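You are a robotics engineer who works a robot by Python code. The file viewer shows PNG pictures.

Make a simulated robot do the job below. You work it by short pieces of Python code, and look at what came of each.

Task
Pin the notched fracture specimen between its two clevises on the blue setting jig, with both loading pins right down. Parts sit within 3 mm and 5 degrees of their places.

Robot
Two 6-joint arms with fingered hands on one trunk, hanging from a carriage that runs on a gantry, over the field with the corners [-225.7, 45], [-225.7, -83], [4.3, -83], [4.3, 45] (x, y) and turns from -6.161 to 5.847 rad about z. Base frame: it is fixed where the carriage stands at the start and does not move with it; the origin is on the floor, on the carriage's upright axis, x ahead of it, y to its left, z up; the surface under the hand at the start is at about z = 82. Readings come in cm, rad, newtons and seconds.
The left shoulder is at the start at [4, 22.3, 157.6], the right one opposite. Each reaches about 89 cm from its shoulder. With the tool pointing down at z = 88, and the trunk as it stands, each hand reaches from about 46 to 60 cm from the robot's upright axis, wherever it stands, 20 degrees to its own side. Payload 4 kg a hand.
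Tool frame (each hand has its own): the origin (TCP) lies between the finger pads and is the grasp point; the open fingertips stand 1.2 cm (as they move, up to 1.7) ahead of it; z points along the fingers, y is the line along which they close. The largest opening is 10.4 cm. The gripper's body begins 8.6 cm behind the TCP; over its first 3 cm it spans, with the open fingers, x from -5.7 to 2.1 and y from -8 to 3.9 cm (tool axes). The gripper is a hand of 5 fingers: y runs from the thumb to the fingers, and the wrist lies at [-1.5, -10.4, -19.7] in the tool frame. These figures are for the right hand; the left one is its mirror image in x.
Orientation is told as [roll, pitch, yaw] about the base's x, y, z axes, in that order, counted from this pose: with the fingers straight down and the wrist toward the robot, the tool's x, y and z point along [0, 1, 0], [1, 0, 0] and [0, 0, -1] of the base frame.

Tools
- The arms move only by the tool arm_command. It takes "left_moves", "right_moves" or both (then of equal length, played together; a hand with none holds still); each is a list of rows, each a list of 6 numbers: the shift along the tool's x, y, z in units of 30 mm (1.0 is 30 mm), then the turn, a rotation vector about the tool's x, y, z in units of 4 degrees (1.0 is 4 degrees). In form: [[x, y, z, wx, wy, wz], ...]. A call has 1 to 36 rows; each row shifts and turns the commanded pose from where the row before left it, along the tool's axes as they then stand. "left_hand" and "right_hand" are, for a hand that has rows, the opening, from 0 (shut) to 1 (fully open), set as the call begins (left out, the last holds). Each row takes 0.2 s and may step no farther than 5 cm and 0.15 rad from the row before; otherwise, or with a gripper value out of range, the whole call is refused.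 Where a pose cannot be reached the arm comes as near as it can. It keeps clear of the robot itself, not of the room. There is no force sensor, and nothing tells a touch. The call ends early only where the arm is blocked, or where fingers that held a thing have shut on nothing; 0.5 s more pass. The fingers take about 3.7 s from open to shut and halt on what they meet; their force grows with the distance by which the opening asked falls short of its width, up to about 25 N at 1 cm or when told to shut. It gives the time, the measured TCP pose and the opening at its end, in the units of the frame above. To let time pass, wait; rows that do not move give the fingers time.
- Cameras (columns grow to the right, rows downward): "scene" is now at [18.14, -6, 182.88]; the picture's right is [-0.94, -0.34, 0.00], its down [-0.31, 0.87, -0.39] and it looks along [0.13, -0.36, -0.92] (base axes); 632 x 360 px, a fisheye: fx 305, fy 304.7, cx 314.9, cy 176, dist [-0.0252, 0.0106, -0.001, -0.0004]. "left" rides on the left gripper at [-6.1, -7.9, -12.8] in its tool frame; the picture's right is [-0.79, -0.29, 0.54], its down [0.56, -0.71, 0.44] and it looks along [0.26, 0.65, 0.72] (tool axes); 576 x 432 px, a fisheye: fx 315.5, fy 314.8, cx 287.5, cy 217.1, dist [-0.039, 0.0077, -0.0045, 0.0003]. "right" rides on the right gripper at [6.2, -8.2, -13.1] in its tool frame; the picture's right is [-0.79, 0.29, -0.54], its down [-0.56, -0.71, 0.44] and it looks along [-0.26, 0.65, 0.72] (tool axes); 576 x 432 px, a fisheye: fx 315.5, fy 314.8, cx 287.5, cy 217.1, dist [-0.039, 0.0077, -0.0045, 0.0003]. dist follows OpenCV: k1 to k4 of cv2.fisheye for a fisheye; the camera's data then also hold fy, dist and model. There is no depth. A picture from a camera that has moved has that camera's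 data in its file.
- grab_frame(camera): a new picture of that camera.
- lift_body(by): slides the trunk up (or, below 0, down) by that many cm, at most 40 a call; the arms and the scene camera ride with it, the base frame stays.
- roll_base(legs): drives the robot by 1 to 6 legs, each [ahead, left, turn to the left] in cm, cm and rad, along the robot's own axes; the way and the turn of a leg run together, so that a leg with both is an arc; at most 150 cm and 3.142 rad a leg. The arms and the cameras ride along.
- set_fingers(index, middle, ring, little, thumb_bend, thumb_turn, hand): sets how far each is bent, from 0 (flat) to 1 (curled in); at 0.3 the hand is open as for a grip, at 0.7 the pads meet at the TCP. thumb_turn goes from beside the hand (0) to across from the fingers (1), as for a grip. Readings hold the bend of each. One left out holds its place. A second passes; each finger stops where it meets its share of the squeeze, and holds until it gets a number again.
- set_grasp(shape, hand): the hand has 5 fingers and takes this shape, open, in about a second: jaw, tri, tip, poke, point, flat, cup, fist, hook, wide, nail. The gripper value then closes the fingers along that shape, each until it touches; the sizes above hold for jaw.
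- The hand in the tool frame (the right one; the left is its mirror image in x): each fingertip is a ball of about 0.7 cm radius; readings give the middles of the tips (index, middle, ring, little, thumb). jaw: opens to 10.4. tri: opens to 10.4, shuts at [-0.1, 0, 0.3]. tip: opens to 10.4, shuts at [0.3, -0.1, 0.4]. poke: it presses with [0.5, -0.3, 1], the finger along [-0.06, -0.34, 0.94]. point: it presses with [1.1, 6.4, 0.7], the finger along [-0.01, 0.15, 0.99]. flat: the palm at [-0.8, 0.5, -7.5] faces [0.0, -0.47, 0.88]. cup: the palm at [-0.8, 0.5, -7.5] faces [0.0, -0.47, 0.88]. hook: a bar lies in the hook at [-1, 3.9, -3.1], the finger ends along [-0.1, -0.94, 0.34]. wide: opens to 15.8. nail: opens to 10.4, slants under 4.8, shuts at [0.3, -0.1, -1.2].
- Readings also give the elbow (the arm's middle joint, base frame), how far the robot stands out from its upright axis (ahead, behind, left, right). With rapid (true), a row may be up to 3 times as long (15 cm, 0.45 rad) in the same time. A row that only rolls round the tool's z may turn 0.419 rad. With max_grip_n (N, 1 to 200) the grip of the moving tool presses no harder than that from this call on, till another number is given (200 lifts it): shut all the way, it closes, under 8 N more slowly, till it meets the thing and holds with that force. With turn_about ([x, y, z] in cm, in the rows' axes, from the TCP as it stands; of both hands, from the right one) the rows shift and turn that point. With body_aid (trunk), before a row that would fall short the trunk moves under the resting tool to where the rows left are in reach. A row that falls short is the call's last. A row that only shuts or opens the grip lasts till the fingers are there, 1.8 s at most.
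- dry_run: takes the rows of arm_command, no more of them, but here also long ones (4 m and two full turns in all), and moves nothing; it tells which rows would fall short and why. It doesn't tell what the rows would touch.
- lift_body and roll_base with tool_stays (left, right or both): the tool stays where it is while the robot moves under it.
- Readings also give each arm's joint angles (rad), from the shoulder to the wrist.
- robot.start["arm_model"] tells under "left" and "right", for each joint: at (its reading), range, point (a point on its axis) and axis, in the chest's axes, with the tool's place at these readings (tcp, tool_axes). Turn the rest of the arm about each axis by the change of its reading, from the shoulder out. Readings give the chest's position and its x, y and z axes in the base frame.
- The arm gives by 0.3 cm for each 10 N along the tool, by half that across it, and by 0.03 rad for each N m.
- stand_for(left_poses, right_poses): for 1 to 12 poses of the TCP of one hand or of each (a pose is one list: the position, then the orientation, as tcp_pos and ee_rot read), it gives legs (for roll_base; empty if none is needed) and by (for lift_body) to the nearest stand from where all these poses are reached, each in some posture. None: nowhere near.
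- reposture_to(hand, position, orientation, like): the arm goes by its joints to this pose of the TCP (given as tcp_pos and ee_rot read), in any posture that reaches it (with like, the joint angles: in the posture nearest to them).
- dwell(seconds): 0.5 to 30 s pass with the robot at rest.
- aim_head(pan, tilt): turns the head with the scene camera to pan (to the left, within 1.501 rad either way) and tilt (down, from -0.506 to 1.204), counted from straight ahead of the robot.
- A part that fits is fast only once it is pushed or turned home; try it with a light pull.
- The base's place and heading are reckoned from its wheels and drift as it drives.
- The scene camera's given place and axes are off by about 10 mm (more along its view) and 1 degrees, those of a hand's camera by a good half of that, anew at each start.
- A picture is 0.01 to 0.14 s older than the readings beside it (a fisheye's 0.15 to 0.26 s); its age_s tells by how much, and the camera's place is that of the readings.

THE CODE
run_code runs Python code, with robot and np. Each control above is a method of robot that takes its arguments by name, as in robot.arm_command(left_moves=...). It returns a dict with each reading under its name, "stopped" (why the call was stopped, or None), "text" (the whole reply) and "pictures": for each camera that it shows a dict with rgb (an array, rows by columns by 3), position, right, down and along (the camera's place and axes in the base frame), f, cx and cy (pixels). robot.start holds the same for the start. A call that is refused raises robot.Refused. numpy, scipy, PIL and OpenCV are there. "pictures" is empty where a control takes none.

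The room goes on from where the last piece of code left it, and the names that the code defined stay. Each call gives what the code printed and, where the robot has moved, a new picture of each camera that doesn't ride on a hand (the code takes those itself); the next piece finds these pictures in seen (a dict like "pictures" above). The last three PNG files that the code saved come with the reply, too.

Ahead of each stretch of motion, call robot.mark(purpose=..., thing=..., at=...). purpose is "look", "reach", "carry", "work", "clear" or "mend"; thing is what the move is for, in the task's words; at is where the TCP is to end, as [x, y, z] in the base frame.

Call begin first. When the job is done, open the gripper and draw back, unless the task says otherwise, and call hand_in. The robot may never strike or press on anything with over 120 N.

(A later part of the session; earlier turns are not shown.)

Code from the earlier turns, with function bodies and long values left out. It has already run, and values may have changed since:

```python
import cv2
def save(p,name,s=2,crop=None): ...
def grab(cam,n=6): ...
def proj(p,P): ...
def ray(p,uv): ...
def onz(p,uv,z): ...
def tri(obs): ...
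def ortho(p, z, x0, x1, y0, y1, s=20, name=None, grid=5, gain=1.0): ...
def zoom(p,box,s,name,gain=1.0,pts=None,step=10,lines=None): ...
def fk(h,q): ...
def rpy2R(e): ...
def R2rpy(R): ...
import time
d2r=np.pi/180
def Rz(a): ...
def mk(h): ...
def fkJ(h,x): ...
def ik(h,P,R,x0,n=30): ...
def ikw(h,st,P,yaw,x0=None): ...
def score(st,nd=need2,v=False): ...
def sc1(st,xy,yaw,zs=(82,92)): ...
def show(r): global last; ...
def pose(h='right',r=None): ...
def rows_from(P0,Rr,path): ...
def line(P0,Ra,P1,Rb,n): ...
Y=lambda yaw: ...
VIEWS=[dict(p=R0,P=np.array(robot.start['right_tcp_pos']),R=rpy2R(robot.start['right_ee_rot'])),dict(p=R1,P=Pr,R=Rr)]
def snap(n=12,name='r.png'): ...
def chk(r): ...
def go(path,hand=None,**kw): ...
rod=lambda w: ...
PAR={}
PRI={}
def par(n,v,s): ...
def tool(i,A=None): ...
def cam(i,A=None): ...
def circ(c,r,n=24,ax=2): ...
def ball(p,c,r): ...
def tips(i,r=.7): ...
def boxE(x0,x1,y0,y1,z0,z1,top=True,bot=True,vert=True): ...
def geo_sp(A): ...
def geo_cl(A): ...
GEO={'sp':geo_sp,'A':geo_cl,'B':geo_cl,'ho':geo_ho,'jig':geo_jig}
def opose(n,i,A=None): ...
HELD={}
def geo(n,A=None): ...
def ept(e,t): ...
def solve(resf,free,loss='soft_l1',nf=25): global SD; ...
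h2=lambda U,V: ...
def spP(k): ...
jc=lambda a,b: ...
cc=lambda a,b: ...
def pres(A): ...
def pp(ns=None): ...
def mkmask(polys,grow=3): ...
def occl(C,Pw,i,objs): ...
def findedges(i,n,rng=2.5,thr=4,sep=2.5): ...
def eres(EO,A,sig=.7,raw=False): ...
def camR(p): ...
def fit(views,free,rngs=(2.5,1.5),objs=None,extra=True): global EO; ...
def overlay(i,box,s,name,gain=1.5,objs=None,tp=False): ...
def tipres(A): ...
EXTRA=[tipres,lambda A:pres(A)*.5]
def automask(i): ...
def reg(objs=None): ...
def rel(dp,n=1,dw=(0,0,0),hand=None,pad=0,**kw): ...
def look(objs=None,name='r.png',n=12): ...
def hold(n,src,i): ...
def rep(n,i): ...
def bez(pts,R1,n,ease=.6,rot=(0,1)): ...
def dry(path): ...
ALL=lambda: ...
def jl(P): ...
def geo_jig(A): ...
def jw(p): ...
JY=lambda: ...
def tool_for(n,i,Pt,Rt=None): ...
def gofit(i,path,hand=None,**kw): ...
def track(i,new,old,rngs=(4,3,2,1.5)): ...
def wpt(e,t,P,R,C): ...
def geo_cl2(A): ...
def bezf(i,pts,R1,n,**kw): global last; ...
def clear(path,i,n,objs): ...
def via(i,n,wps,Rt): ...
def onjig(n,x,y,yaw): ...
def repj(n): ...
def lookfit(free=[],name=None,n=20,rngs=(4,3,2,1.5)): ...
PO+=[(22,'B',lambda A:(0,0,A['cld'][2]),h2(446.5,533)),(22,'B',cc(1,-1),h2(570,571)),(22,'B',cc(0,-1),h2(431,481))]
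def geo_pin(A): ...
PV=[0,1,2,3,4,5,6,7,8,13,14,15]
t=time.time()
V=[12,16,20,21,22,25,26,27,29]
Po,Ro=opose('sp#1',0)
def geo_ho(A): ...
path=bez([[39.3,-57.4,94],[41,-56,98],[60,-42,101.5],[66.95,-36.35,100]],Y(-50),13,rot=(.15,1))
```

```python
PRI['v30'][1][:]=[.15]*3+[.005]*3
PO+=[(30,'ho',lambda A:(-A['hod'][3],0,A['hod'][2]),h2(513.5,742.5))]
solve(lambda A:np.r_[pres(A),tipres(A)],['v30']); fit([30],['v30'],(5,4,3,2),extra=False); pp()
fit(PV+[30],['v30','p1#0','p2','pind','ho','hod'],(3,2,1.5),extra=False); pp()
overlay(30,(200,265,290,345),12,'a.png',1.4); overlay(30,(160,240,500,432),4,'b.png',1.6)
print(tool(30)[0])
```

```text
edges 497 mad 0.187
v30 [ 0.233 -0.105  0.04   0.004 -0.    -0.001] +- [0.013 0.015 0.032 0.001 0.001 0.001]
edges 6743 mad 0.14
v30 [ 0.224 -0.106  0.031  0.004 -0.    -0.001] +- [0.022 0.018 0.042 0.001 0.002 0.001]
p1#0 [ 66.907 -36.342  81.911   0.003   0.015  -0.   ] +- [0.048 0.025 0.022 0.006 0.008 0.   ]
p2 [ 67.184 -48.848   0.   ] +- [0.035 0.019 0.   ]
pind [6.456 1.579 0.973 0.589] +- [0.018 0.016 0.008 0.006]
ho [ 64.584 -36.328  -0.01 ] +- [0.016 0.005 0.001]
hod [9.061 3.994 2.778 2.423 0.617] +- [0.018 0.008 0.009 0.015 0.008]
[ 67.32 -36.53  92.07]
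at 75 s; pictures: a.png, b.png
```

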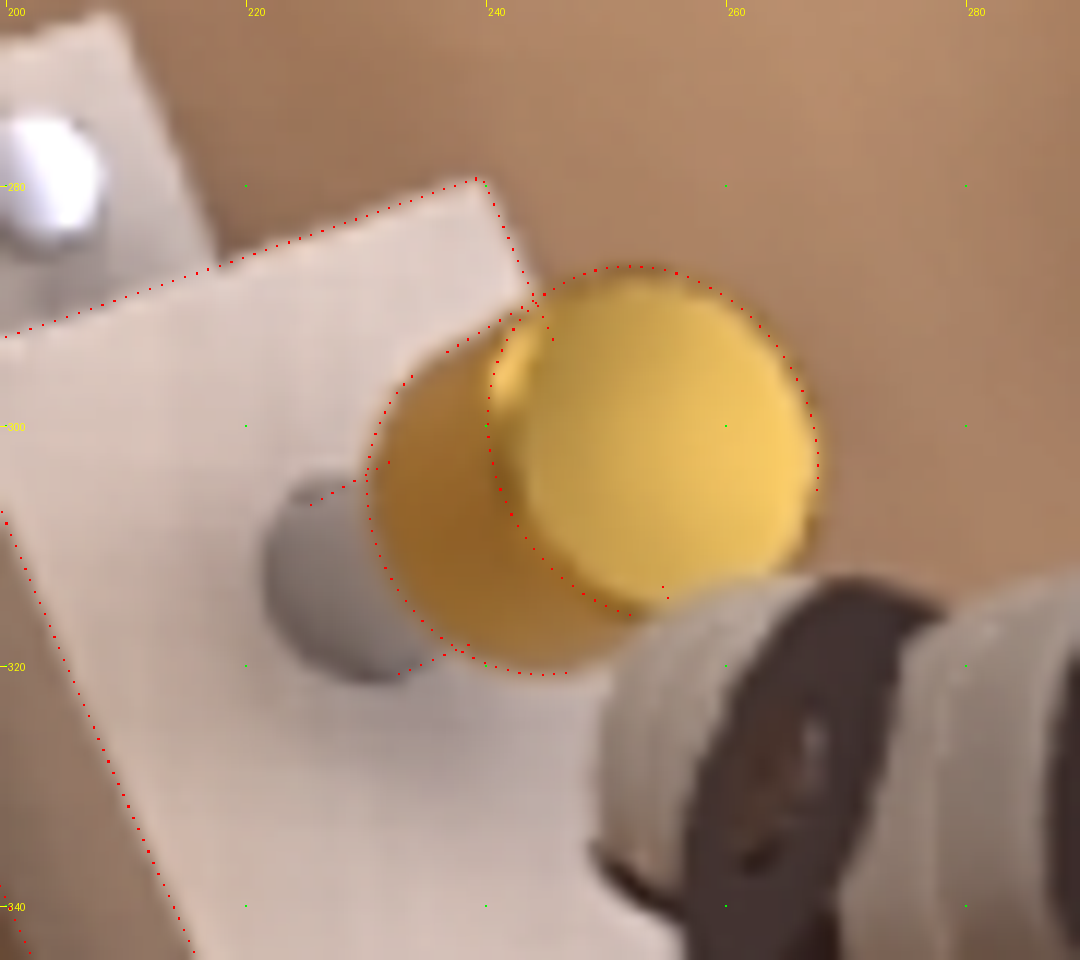

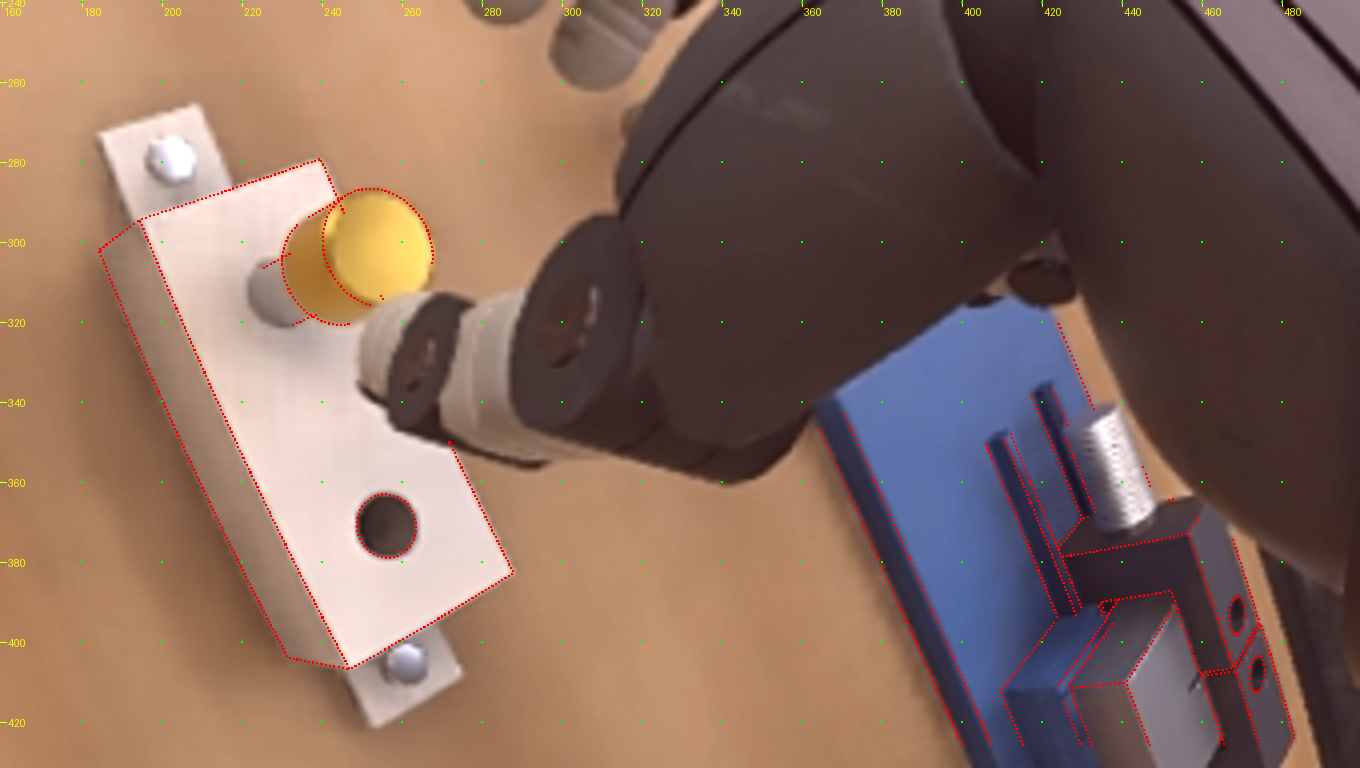

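```python
par('pind',[6.55,1.65,.99,.59,.85],[.3,.3,.1,.1,.1])
def geo_pin(A):
    L,h,r,rs,rt=A['pind']; B=[]
    for a,b in ((.92,.38),(.7,.7),(.38,.92)): B+=[(-a*r,a*r,-b*r,b*r,L-h,L-.16),(-a*rs,a*rs,-b*rs,b*rs,0,L-h)]
    return [('c',(0,0,L),rt),('h',(0,0,L-h),r)]+[('s',L-h+.1,L-.25,r,s) for s in (1,-1)]+[('s',.45,L-h-.6,rs,s) for s in (1,-1)],B
GEO['p1']=GEO['p2']=geo_pin
fit(PV+[30],['p1#0','p2','pind'],(2,1.5,1.5),objs=['p1#0','p2'],extra=False); pp()
def ptop(n,i): 
    Po,Ro=opose(n,i); return Po+Ro@[0,0,PAR['pind'][0]]
Rt=Y(-50); Pt=ptop('p1#0',30)+[0,0,-.4]+Rt@[.12,0,0]; print(Pt)
gofit(30,line(*tool(30),Pt,Rt,6),hand=.33); i=lookfit(); P,R=tool(i); print(R.T@(ptop('p1#0',i)-P),last['right_fingertips'])
overlay(i,(210,215,330,345),8,'a.png',1.4,tp=True)
```

```text
edges 715 mad 0.126
p1#0 [ 67.088 -36.353  81.93    0.004  -0.02   -0.   ] +- [0.039 0.023 0.021 0.005 0.007 0.   ]
p2 [ 67.187 -48.849   0.   ] +- [0.033 0.018 0.   ]
pind [6.467 1.582 0.99  0.589 0.904] +- [0.018 0.016 0.009 0.006 0.009]
[ 67.05 -36.3   88.  ]
t 77.0 stop None | R [66.76, -36.17, 87.93] [ -0.11   0.06 -49.79] gap 3.42 q [0.576, -0.138, 0.0, 0.775, -0.73, -1.045, 1.199]
t 77.5 stop None | R [66.79, -36.19, 87.96] [ -0.11   0.06 -49.79] gap 3.43 q [0.576, -0.138, 0.0, 0.775, -0.728, -1.045, 1.199]
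view 31
edges 373 mad 0.171
edges 370 mad 0.174
v31 [ 0.207  0.027 -0.026  0.003  0.002 -0.001] +- [0.008 0.014 0.022 0.001 0.002 0.001]
[-0.14  0.01 -0.5 ] [[0.83, 2.38, 0.38], [-0.98, 2.35, 0.37], [-2.57, -0.79, -5.44], [-4.21, -0.97, -6.23], [-0.01, -2.48, 0.32]]
at 77 s; pictures: scene, a.png
```

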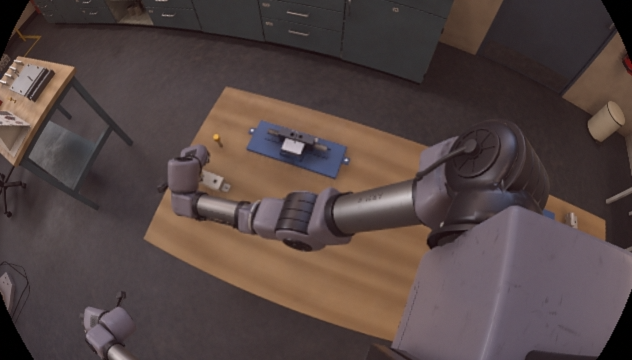

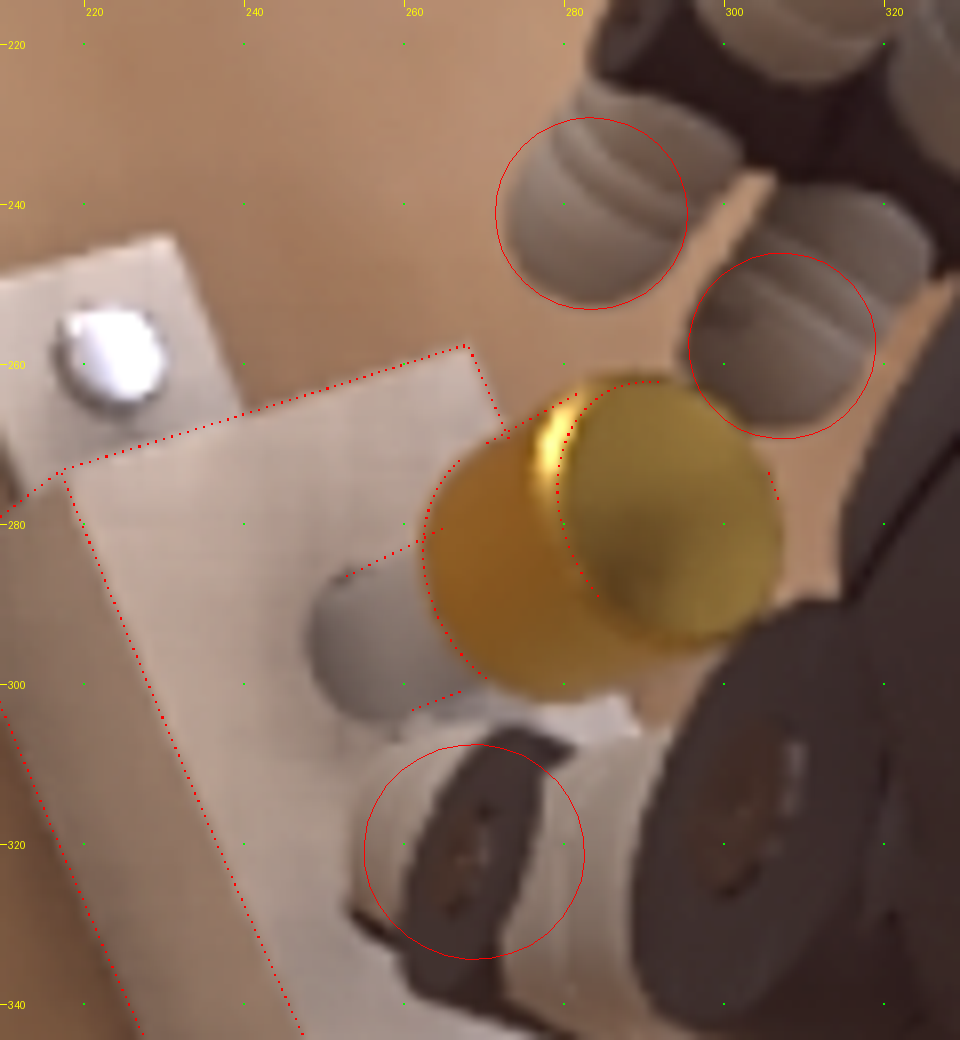

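```python
rel([0,0,0],hand=0,max_grip_n=7); i=look(name=None,n=20); print(last['right_fingertips'])
hold('p1@0','p1#0',31); OBJ=['ho','jig','sp#1','A#1','B#1','p2']; track(i,'p1@1','p1@0')
overlay(i,(210,215,330,345),8,'a.png',1.4,tp=True)
```

```text
t 79.4 stop None | R [66.78, -36.19, 87.95] [ -0.11   0.06 -49.79] gap 1.17 q [0.576, -0.138, 0.0, 0.775, -0.728, -1.045, 1.199]
  chest [3.25, -9.82, 140.6] err [-0.01  0.   -0.01]
t 79.9 stop None | R [66.78, -36.19, 87.95] [ -0.11   0.06 -49.79] gap 1.16 q [0.576, -0.138, 0.0, 0.775, -0.73, -1.045, 1.199]
view 32
[[0.66, 1.16, 0.35], [-0.97, 0.99, 0.42], [-2.7, -0.59, -6.26], [-4.22, -0.93, -6.81], [0.06, -1.84, 0.32]]
edges 342 mad 0.163
p1@1 [ 0.035  0.01   5.969  0.027  0.01  -0.001] +- [0.126 0.179 0.446 0.03  0.025 0.1  ]
v32 [ 0.211  0.012  0.004  0.002  0.001 -0.001] +- [0.01  0.014 0.025 0.001 0.002 0.001]
p1@1 pos [ 67.06 -36.26  81.95] rpy [ 1.72 -0.66  0.04] | tool [ 67.05 -36.28  87.92] [ -0.11   0.21 -49.81]
in jig [23.57 19.9   0.37] [ 1.72 -0.66  0.62]
at 80 s; pictures: scene, a.png
```

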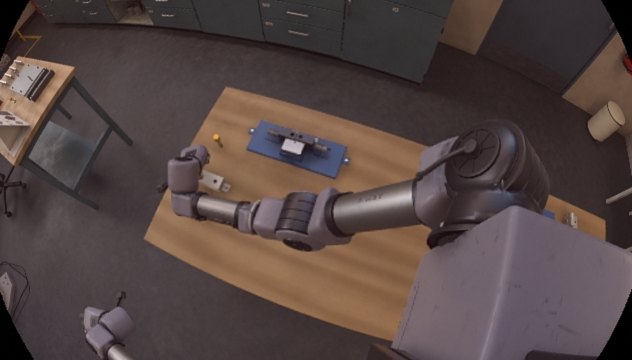

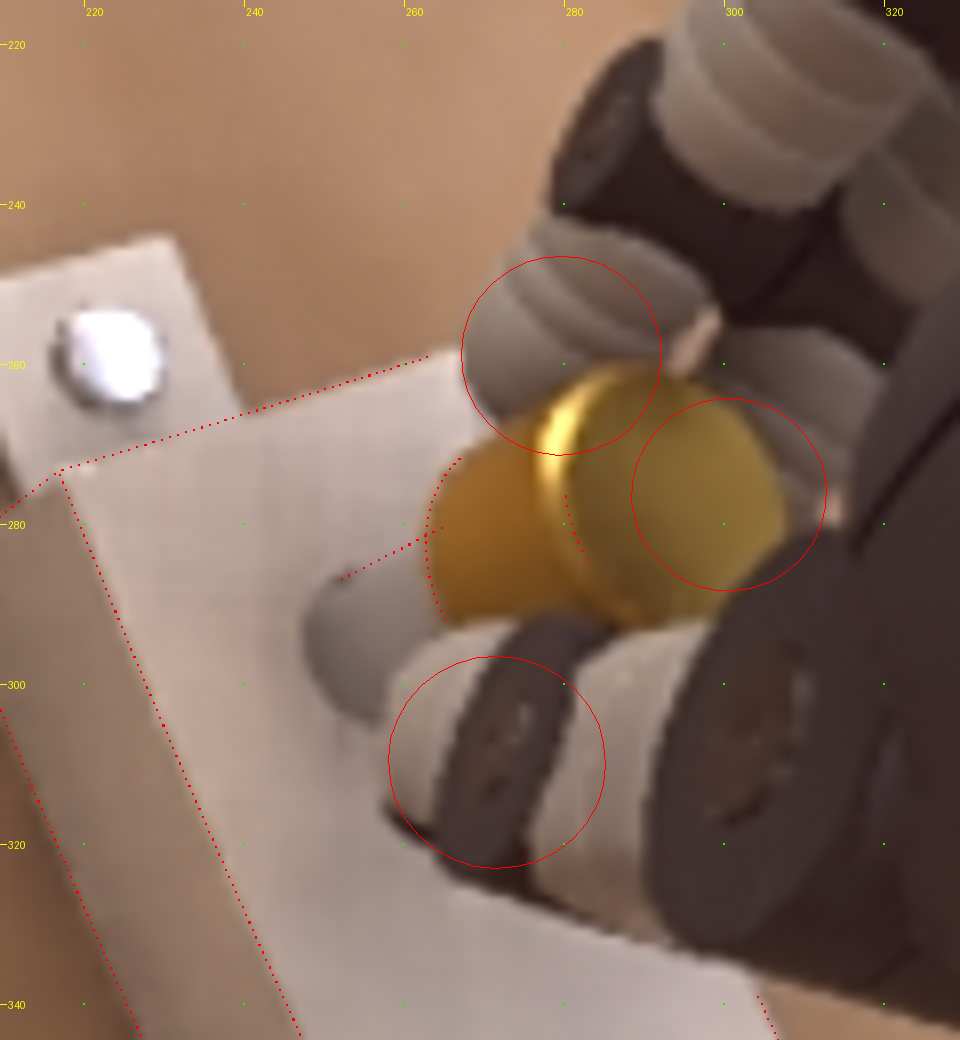

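```python
HA=jw([1.37,-1.19,6.25]); HB=jw([-1.35,-1.32,6.22])
robot.mark(purpose='carry',thing='first loading pin',at=(HA+[0,0,1.2]).tolist())
gofit(32,line(*tool(32),tool(32)[0]+[0,0,4.2],tool(32)[1],7)); i=look(name=None,n=24); print(last['right_fingertips'])
track(i,'p1@2','p1@1')
zoom(cam(i),(215,240,325,335),11,'a.png',1.4)
```

```text
t 81.8 stop None | R [66.82, -36.26, 92.19] [ -0.11   0.06 -49.79] gap 1.23 q [0.557, -0.15, 0.0, 0.949, -0.691, -1.169, 1.089]
t 82.3 stop None | R [66.8, -36.24, 92.19] [ -0.11   0.06 -49.79] gap 1.23 q [0.557, -0.15, 0.0, 0.951, -0.691, -1.169, 1.089]
view 33
[[0.66, 1.16, 0.35], [-0.97, 0.99, 0.42], [-2.7, -0.38, -6.59], [-4.27, -0.73, -6.95], [-0.1, -1.75, 0.29]]
edges 503 mad 0.149
p1@2 [ 0.113 -0.125  5.856  0.038  0.022 -0.001] +- [0.085 0.109 0.337 0.025 0.019 0.1  ]
v33 [ 0.145 -0.129  0.052  0.001  0.002 -0.001] +- [0.014 0.015 0.032 0.001 0.001 0.001]
p1@2 pos [ 67.   -36.15  86.32] rpy [ 2.62 -0.78  0.06] | tool [ 67.02 -36.33  92.18] [ -0.12   0.18 -49.8 ]
in jig [23.52 20.01  4.74] [ 2.62 -0.78  0.63]
at 82 s; pictures: scene, a.png
```

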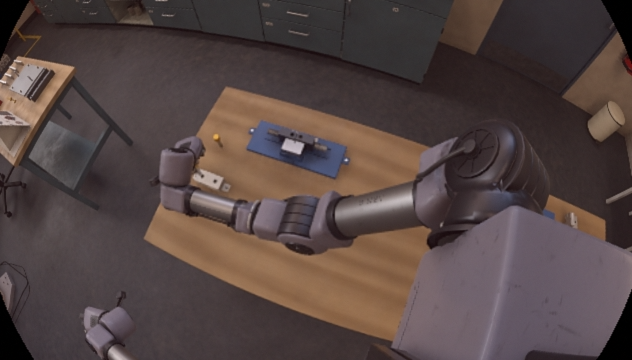

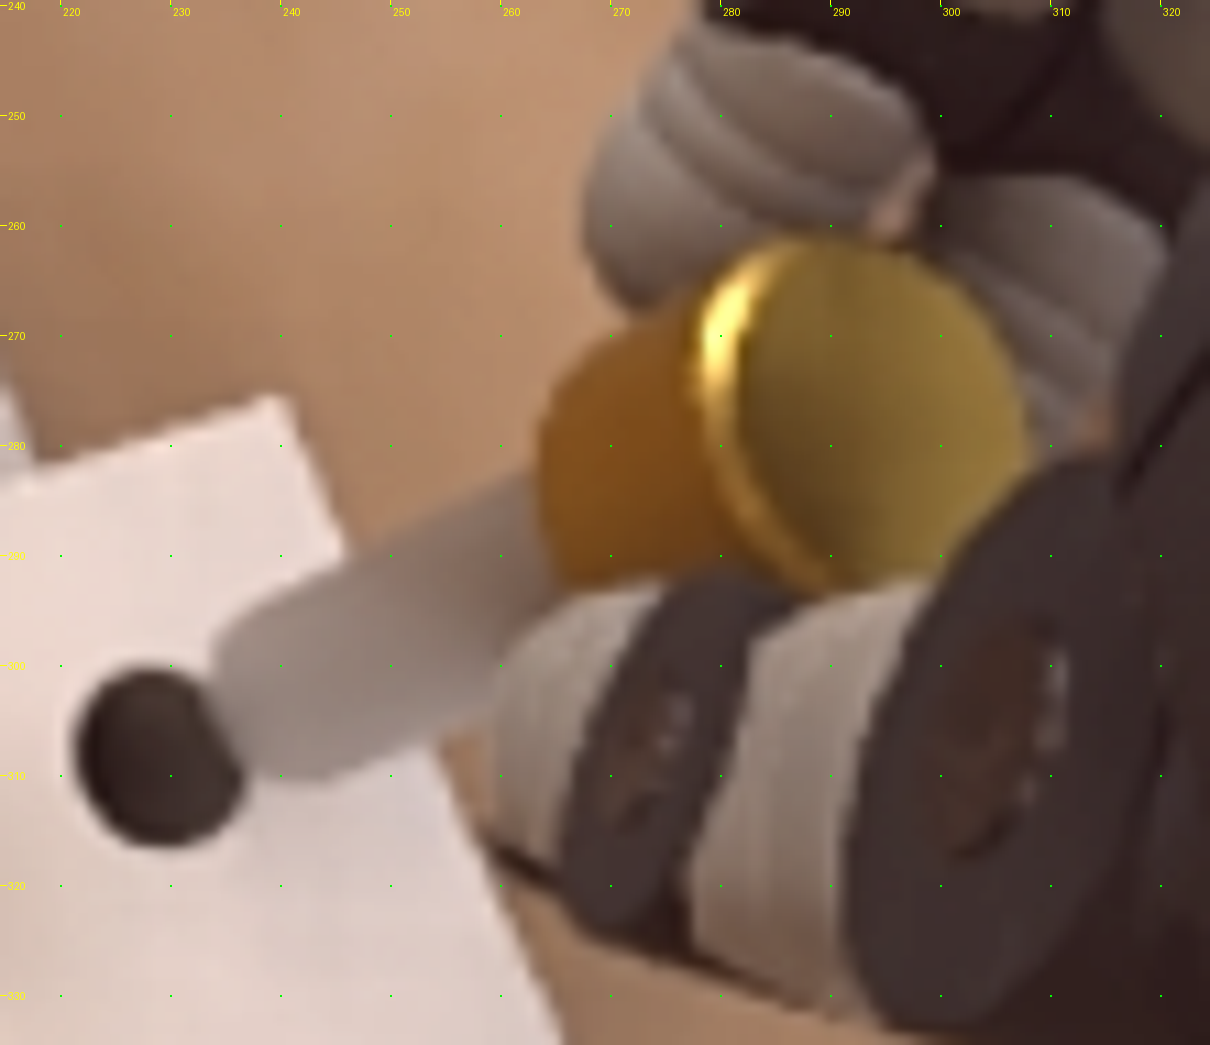

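```python
par('pz',[.2],[.2])
_gp=geo_pin
def geo_pin2(A):
    E,B=_gp(A); zc=A['pz'][0]
    B=[b if b[4]>0 else (*b[:4],zc,b[5]) for b in B]
    return E+[('h',(0,0,zc),A['pind'][3])],B
GEO['p1']=GEO['p2']=geo_pin2
def geo_ho(A):
    L,W,H,h,r=A['hod']; b=(-L/2,L/2,-W/2,W/2,0,H)
    return boxE(*b)+[('c',(-h,0,H),r),('c',(h,0,H),r)],[b,(-L/2-2,L/2+2,-1.25,1.25,0,.45)]
GEO['ho']=geo_ho
def unmask(i,poly):
    m=VIEWS[i]['mask'].astype(np.uint8).copy(); cv2.fillPoly(m,[np.round(np.array(poly)).astype(np.int32)],0); VIEWS[i]['mask']=m>0
PM=[(225,285),(262,268),(280,258),(300,257),(311,270),(310,279),(301,284),(296,290),(265,290),(257,298),(256,312),(230,318)]
unmask(31,[(240,280),(262,266),(280,257),(295,258),(311,272),(310,286),(300,294),(295,302),(262,303),(245,308)]); unmask(32,PM); unmask(33,PM)
fit(PV+[30,31],['p1#0','p2','pind','pz'],(2,1.5,1.5),objs=['p1#0','p2'],extra=False); pp()
P,R=tool(31); print(R.T@(ptop('p1#0',31)-P))
def pinfit(i,n,ztop,sz=.03,rngs=(3,2,1.5)):
    global EXTRA
    def con(A):
        a=A[n]; t=a[:3]+rod(a[3:])@HELD[n]@[0,0,A['pind'][0]]; return (t[2]-ztop)/sz
    sv=EXTRA; EXTRA=[con]; fit([i],[n],rngs,objs=[n]); EXTRA=sv; pp()
    P,R=tool(i); Po,Ro=opose(n,i); print('top in tool',R.T@(ptop(n,i)-P),'tip in tool',R.T@(Po-P),'| tip',Po,'in jig',jl(Po),'axis lean deg',Ro[:2,2]/d2r)
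ZT1=(R.T@(ptop('p1#0',31)-P))[2]
pinfit(32,'p1@1',ZT1); pinfit(33,'p1@2',ZT1)
overlay(33,(215,250,325,325),10,'a.png',1.4); overlay(7,(365,85,430,145),14,'b.png',1.4)
```

```text
edges 822 mad 0.14
p1#0 [ 67.034 -36.337  81.931   0.007  -0.011  -0.   ] +- [0.03  0.021 0.019 0.004 0.005 0.   ]
p2 [ 67.196 -48.854   0.   ] +- [0.032 0.018 0.   ]
pind [6.467 1.59  0.99  0.589 0.903] +- [0.018 0.015 0.007 0.006 0.007]
pz [0.137] +- [0.034]
[-0.14  0.03 -0.5 ]
edges 49 mad 0.18
p1@1 [ 0.012  0.023  5.968  0.027  0.005 -0.   ] +- [0.062 0.091 0.029 0.015 0.01  0.1  ]
top in tool [-0.15  0.1  -0.5 ] tip in tool [0.01 0.02 5.97] | tip [ 67.05 -36.28  81.95] in jig [23.57 19.88  0.37] axis lean deg [-0.47 -1.55]
edges 77 mad 0.217
p1@2 [-0.028  0.06   5.969  0.024  0.006  0.067] +- [0.022 0.026 0.029 0.005 0.004 0.078]
top in tool [-0.19  0.11 -0.5 ] tip in tool [-0.03  0.06  5.97] | tip [ 67.02 -36.38  86.21] in jig [23.54 19.77  4.63] axis lean deg [-0.65 -1.33]
at 82 s; pictures: a.png, b.png
```

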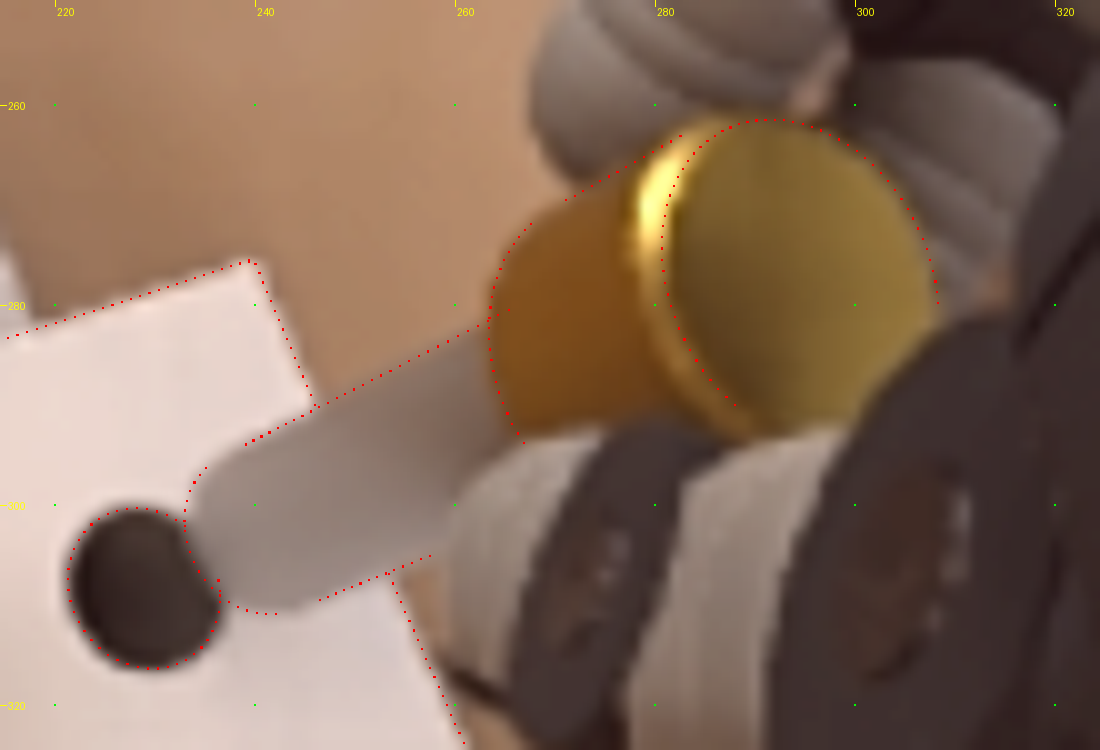

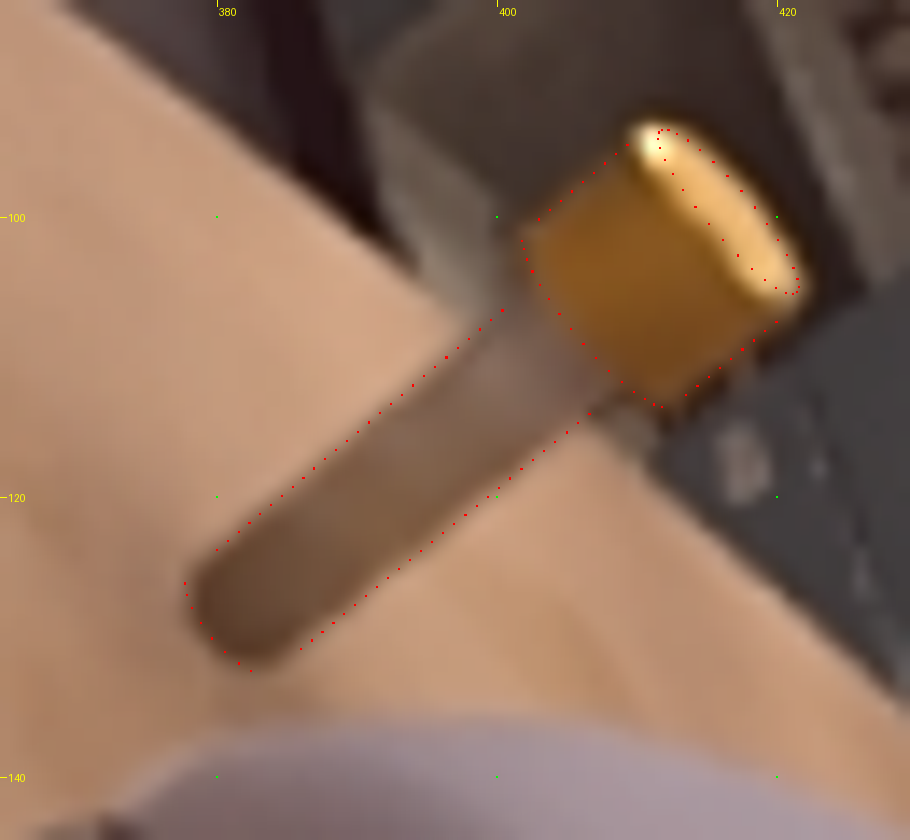

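```python
def pin_tool(n,i,tip,yaw=None,lean=(0,0)):
    P,R=tool(i); Po,Ro=opose(n,i); a=R.T@Ro[:,2]; t=R.T@(Po-P); Rb=R if yaw is None else Y(yaw)
    w=np.cross(Rb@a,[lean[0]*d2r,lean[1]*d2r,1]); Rb=rod(w)@Rb
    return np.array(tip)-Rb@t,Rb
def pinlook(new,old,zt,n=24,sz=.03):
    i=look(name=None,n=n); unmask(i,PM); HELD[new]=HELD[old]; par(new,PAR[old],[.3]*3+[.05,.05,.001]); VIEWS[i]['obj']=OBJ+[new]; PRI['v%d'%i][1][:]=[.15]*3+[.005]*3
    if i>0 and np.linalg.norm(VIEWS[i]['P']-VIEWS[i-1]['P'])<8: PAR['v%d'%i]=PAR['v%d'%(i-1)].copy()
    fit([i],['v%d'%i],(5,4,3,2,1.5),objs=OBJ,extra=False); pp(); pinfit(i,new,zt,sz); return i
Pt,Rt=pin_tool('p1@2',33,HA+[0,0,.8],-85)
path=bezf(33,[[64,-38,96.5],Pt+[3,3,3],Pt],Rt,13,rot=(0,.85)); cl=clear(path,33,'p1@2',['sp#1','A#1','p2','ho']); print(cl,Pt)
if dry(path):
    gofit(33,path); i=pinlook('p1@3','p1@2',ZT1); overlay(i,(195,250,325,360),8,'a.png',1.8); print(jl(HA))
```

```text
[2.8, 3.7, 4.4, 5.5, 7.0, 9.2, 9.8, 7.2, 4.8, 3.0, 2.0, 1.5, 0.9] [ 44.81 -57.01  94.6 ]
every row is in reach
t 85.3 stop None | R [44.58, -56.75, 94.54] [ -1.15  -0.63 -85.03] gap 1.24 q [0.056, 0.276, 0.0, 1.696, -0.382, -1.696, 1.41]
t 85.8 stop None | R [44.58, -56.74, 94.54] [ -1.15  -0.63 -85.03] gap 1.24 q [0.058, 0.276, 0.0, 1.696, -0.384, -1.696, 1.408]
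view 34
edges 699 mad 0.127
v34 [ 0.02   0.04  -0.046  0.004  0.004  0.   ] +- [0.01  0.013 0.014 0.001 0.001 0.001]
edges 72 mad 0.204
p1@3 [-0.145  0.052  5.971  0.02  -0.02   0.067] +- [0.022 0.027 0.029 0.004 0.004 0.001]
top in tool [-0.14  0.08 -0.5 ] tip in tool [-0.15  0.05  5.97] | tip [ 44.36 -56.91  88.41] in jig [ 1.08 -0.97  6.82] axis lean deg [1.44 0.32]
[ 1.37 -1.19  6.25]
at 86 s; pictures: scene, a.png
```

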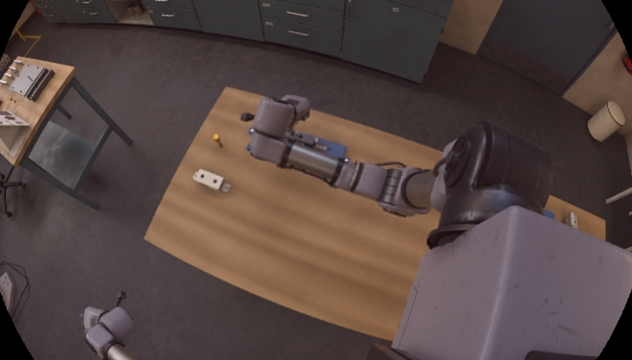

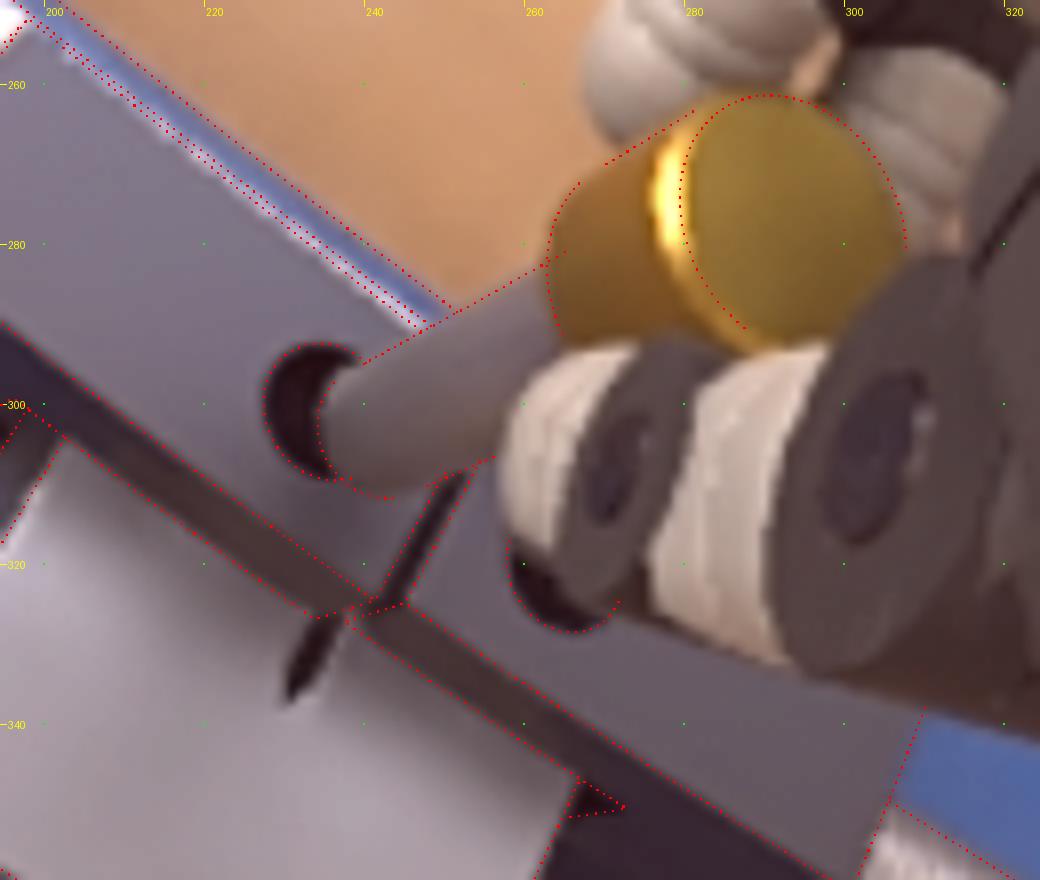

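```python
Pt,Rt=pin_tool('p1@3',34,HA+[0,0,.25])
gofit(34,line(*tool(34),Pt,Rt,2)); i=pinlook('p1@4','p1@3',ZT1); overlay(i,(205,250,325,340),8,'a.png',1.8); print(jl(HA))
```

```text
t 86.5 stop None | R [44.67, -56.96, 94.15] [  0.11  -0.34 -85.14] gap 1.24 q [0.047, 0.288, 0.0, 1.695, -0.361, -1.672, 1.431]
t 87.0 stop None | R [44.7, -56.99, 94.17] [  0.11  -0.34 -85.14] gap 1.24 q [0.047, 0.288, 0.0, 1.695, -0.361, -1.67, 1.431]
view 35
edges 702 mad 0.117
v35 [ 0.055 -0.078 -0.067  0.002  0.006  0.001] +- [0.01  0.012 0.014 0.001 0.001 0.001]
edges 73 mad 0.195
p1@4 [-0.155  0.028  5.97   0.025 -0.023  0.067] +- [0.021 0.027 0.029 0.005 0.004 0.001]
top in tool [-0.14  0.09 -0.5 ] tip in tool [-0.16  0.03  5.97] | tip [ 44.63 -57.14  88.02] in jig [ 1.36 -1.21  6.44] axis lean deg [ 0.38 -0.28]
[ 1.37 -1.19  6.25]
at 87 s; pictures: scene, a.png
```

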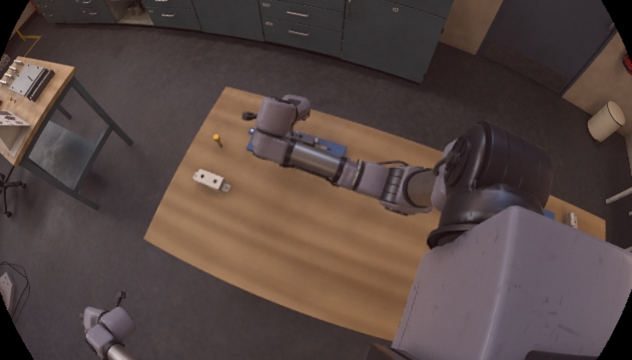

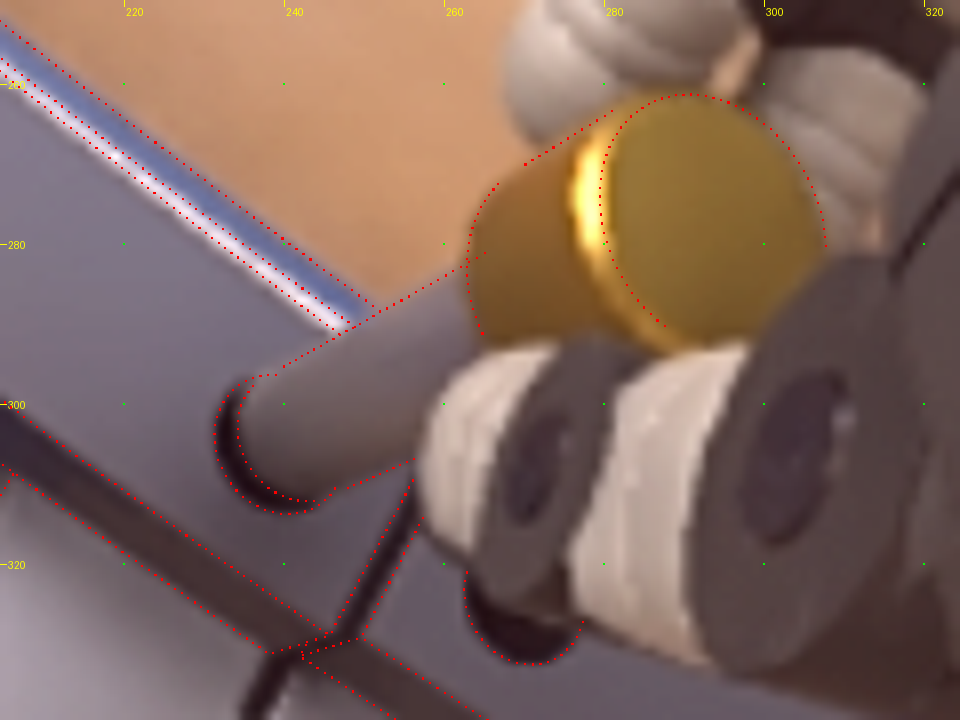

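```python
robot.mark(purpose='work',thing='first loading pin',at=(HA+[.14,0,1.2]).tolist())
P,R=tool(35); gofit(35,line(P,R,P+[0,0,-1.0],R,4)); i=pinlook('p1@5','p1@4',ZT1,sz=.1); overlay(i,(205,250,325,340),8,'a.png',1.8)
```

```text
t 88.1 stop None | R [44.71, -57.18, 93.07] [  0.    -0.29 -85.2 ] gap 1.24 q [0.042, 0.283, 0.0, 1.667, -0.367, -1.641, 1.445]
t 88.6 stop None | R [44.72, -57.18, 93.08] [  0.11  -0.29 -85.14] gap 1.24 q [0.04, 0.283, 0.0, 1.667, -0.367, -1.641, 1.445]
view 36
edges 767 mad 0.116
v36 [ 0.084  0.003 -0.131  0.002  0.005 -0.002] +- [0.009 0.011 0.013 0.001 0.001 0.001]
edges 58 mad 0.241
p1@5 [-0.191 -0.094  5.943  0.042 -0.031  0.067] +- [0.066 0.099 0.078 0.013 0.008 0.001]
top in tool [-0.12  0.08 -0.52] tip in tool [-0.19 -0.09  5.94] | tip [ 44.52 -57.1   86.98] in jig [ 1.25 -1.16  5.39] axis lean deg [ 0.92 -1.19]
at 89 s; pictures: scene, a.png
```

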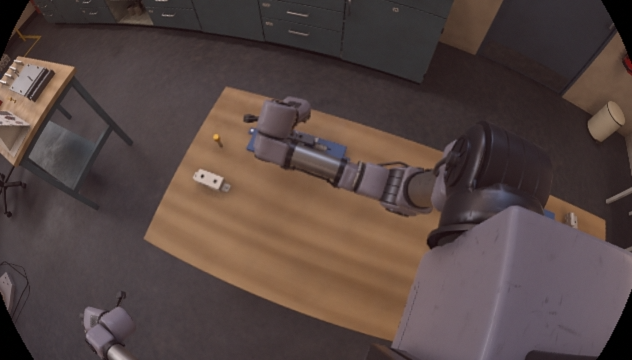

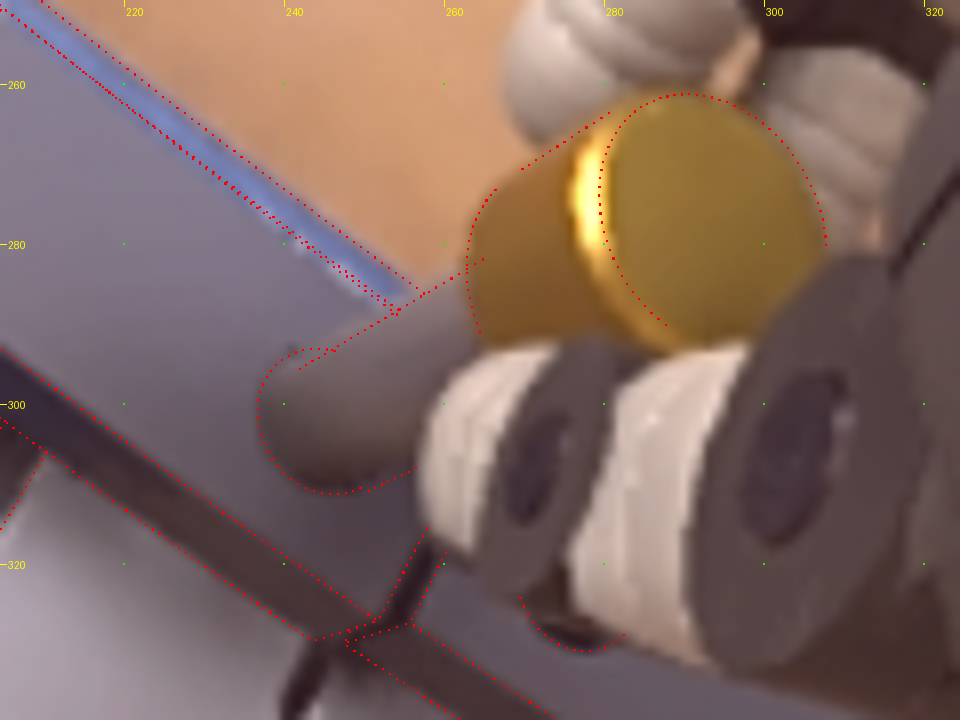

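```python
def down(i,n,xy,dz,k):
    P,R=tool(i); t=ptop(n,i); d=np.array([xy[0]-t[0],xy[1]-t[1],-dz]); print('head',t,'move',d); return gofit(i,line(P,R,P+d,R,k))
down(36,'p1@5',(44.65,-57.17),1.8,6); i=pinlook('p1@6','p1@5',ZT1,sz=.1); overlay(i,(205,240,325,340),8,'a.png',1.8); print(ptop('p1@6',i))
```

```text
head [ 44.63 -57.23  93.44] move [ 0.02  0.06 -1.8 ]
t 90.1 stop None | R [44.72, -57.11, 91.29] [  0.06  -0.29 -85.14] gap 1.23 q [0.04, 0.267, 0.0, 1.613, -0.382, -1.59, 1.463]
t 90.6 stop None | R [44.72, -57.11, 91.29] [  0.11  -0.29 -85.14] gap 1.23 q [0.04, 0.267, 0.0, 1.614, -0.382, -1.59, 1.464]
view 37
edges 761 mad 0.139
v37 [ 0.096  0.024 -0.119  0.001  0.005 -0.001] +- [0.007 0.009 0.011 0.001 0.001 0.001]
edges 43 mad 0.172
p1@6 [-0.176  0.075  5.925  0.002 -0.027  0.067] +- [0.064 0.093 0.077 0.013 0.009 0.001]
top in tool [-0.12 -0.01 -0.54] tip in tool [-0.18  0.08  5.92] | tip [ 44.65 -57.15  85.23] in jig [ 1.38 -1.22  3.64] axis lean deg [0.59 1.11]
[ 44.72 -57.03  91.69]
at 91 s; pictures: scene, a.png
```

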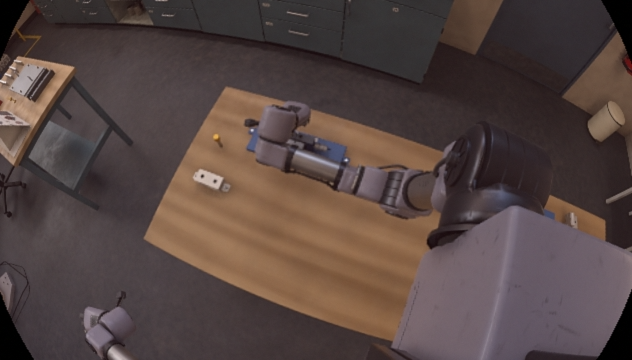

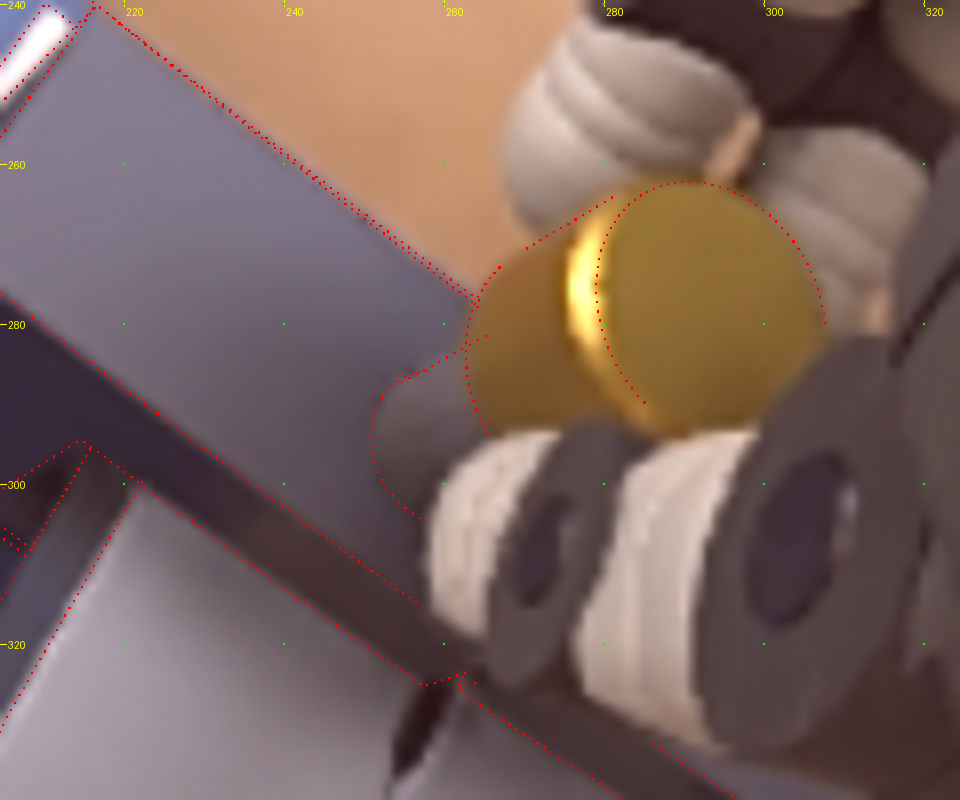

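```python
down(37,'p1@6',(44.67,-57.12),2.18,7); i=pinlook('p1@7','p1@6',ZT1,sz=.1); overlay(i,(205,230,325,330),8,'a.png',1.8); print(ptop('p1@7',i))
```

```text
head [ 44.72 -57.03  91.69] move [-0.05 -0.09 -2.18]
t 92.3 stop None | R [44.71, -57.22, 89.3] [  0.11  -0.4  -85.08] gap 1.25 q [0.037, 0.257, 0.0, 1.555, -0.393, -1.531, 1.489]
t 92.8 stop None | R [44.71, -57.21, 89.3] [  0.11  -0.4  -85.08] gap 1.26 q [0.037, 0.257, 0.0, 1.555, -0.394, -1.532, 1.489]
view 38
edges 731 mad 0.138
v38 [ 0.088 -0.023  0.001 -0.     0.005  0.   ] +- [0.005 0.007 0.01  0.001 0.001 0.001]
edges 44 mad 0.213
p1@7 [-0.07   0.038  5.935  0.011 -0.007  0.067] +- [0.076 0.128 0.077 0.019 0.012 0.001]
top in tool [-0.15  0.01 -0.53] tip in tool [-0.07  0.04  5.94] | tip [ 44.72 -57.28  83.27] in jig [ 1.45 -1.34  1.69] axis lean deg [-0.62  0.62]
[ 44.65 -57.21  89.74]
at 93 s; pictures: scene, a.png
```

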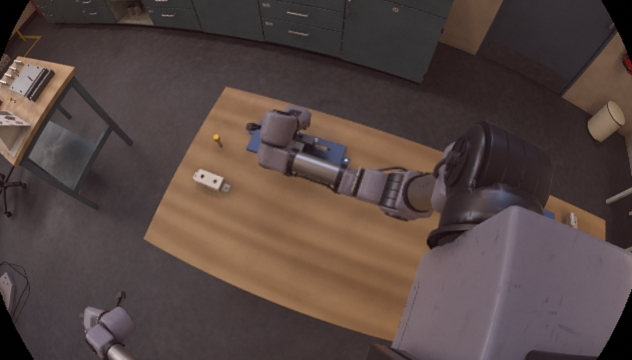

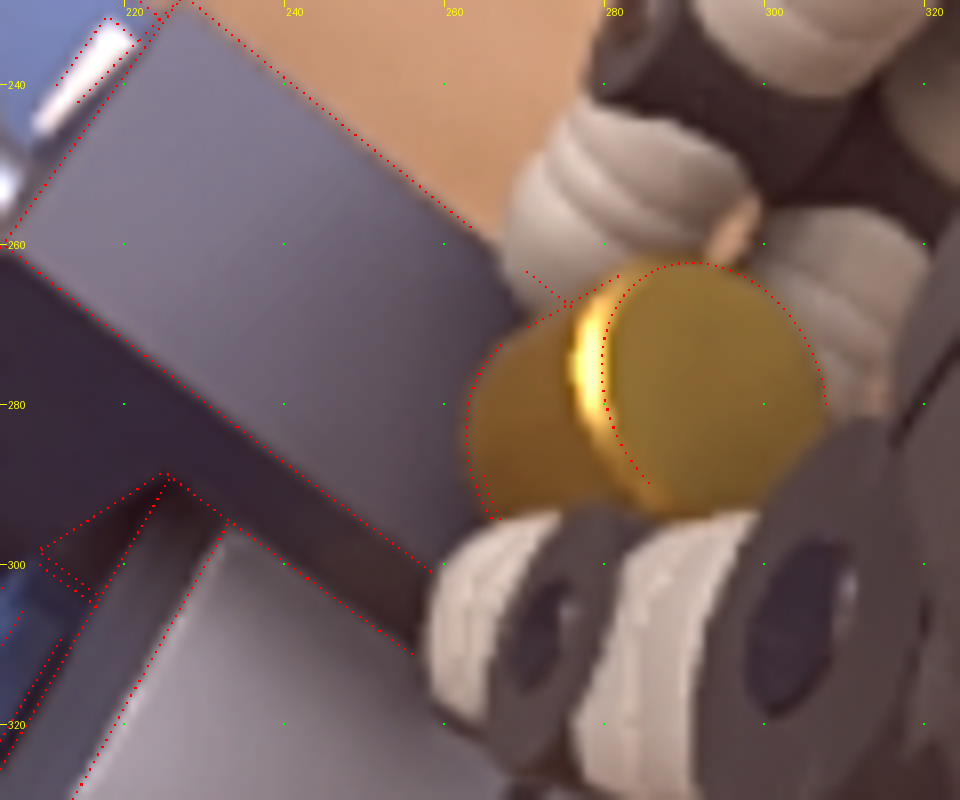

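```python
down(38,'p1@7',(44.65,-57.18),0.45,2); i=pinlook('p1@8','p1@7',ZT1,sz=.1); overlay(i,(205,230,325,330),6,'a.png',1.8); print(ptop('p1@8',i),tool(i)[0])
```

```text
head [ 44.65 -57.21  89.74] move [-0.    0.03 -0.45]
t 93.2 stop None | R [44.74, -57.25, 89.29] [  0.11  -0.57 -85.14] gap 1.3 q [0.037, 0.257, 0.0, 1.55, -0.396, -1.527, 1.491]
t 93.7 stop None | R [44.74, -57.25, 89.28] [  0.11  -0.57 -85.14] gap 1.39 q [0.037, 0.257, 0.0, 1.55, -0.398, -1.527, 1.491]
view 39
edges 730 mad 0.133
v39 [ 0.129 -0.056  0.049  0.001  0.005  0.   ] +- [0.005 0.007 0.01  0.001 0.001 0.001]
edges 42 mad 0.237
p1@8 [-0.102 -0.078  5.924  0.022 -0.011  0.067] +- [0.079 0.13  0.079 0.02  0.013 0.001]
top in tool [-0.16 -0.04 -0.54] tip in tool [-0.1  -0.08  5.92] | tip [ 44.7  -57.26  83.21] in jig [ 1.43 -1.33  1.63] axis lean deg [-0.38  0.2 ]
[ 44.66 -57.24  89.68] [ 44.82 -57.27  89.14]
at 94 s; pictures: scene, a.png
```

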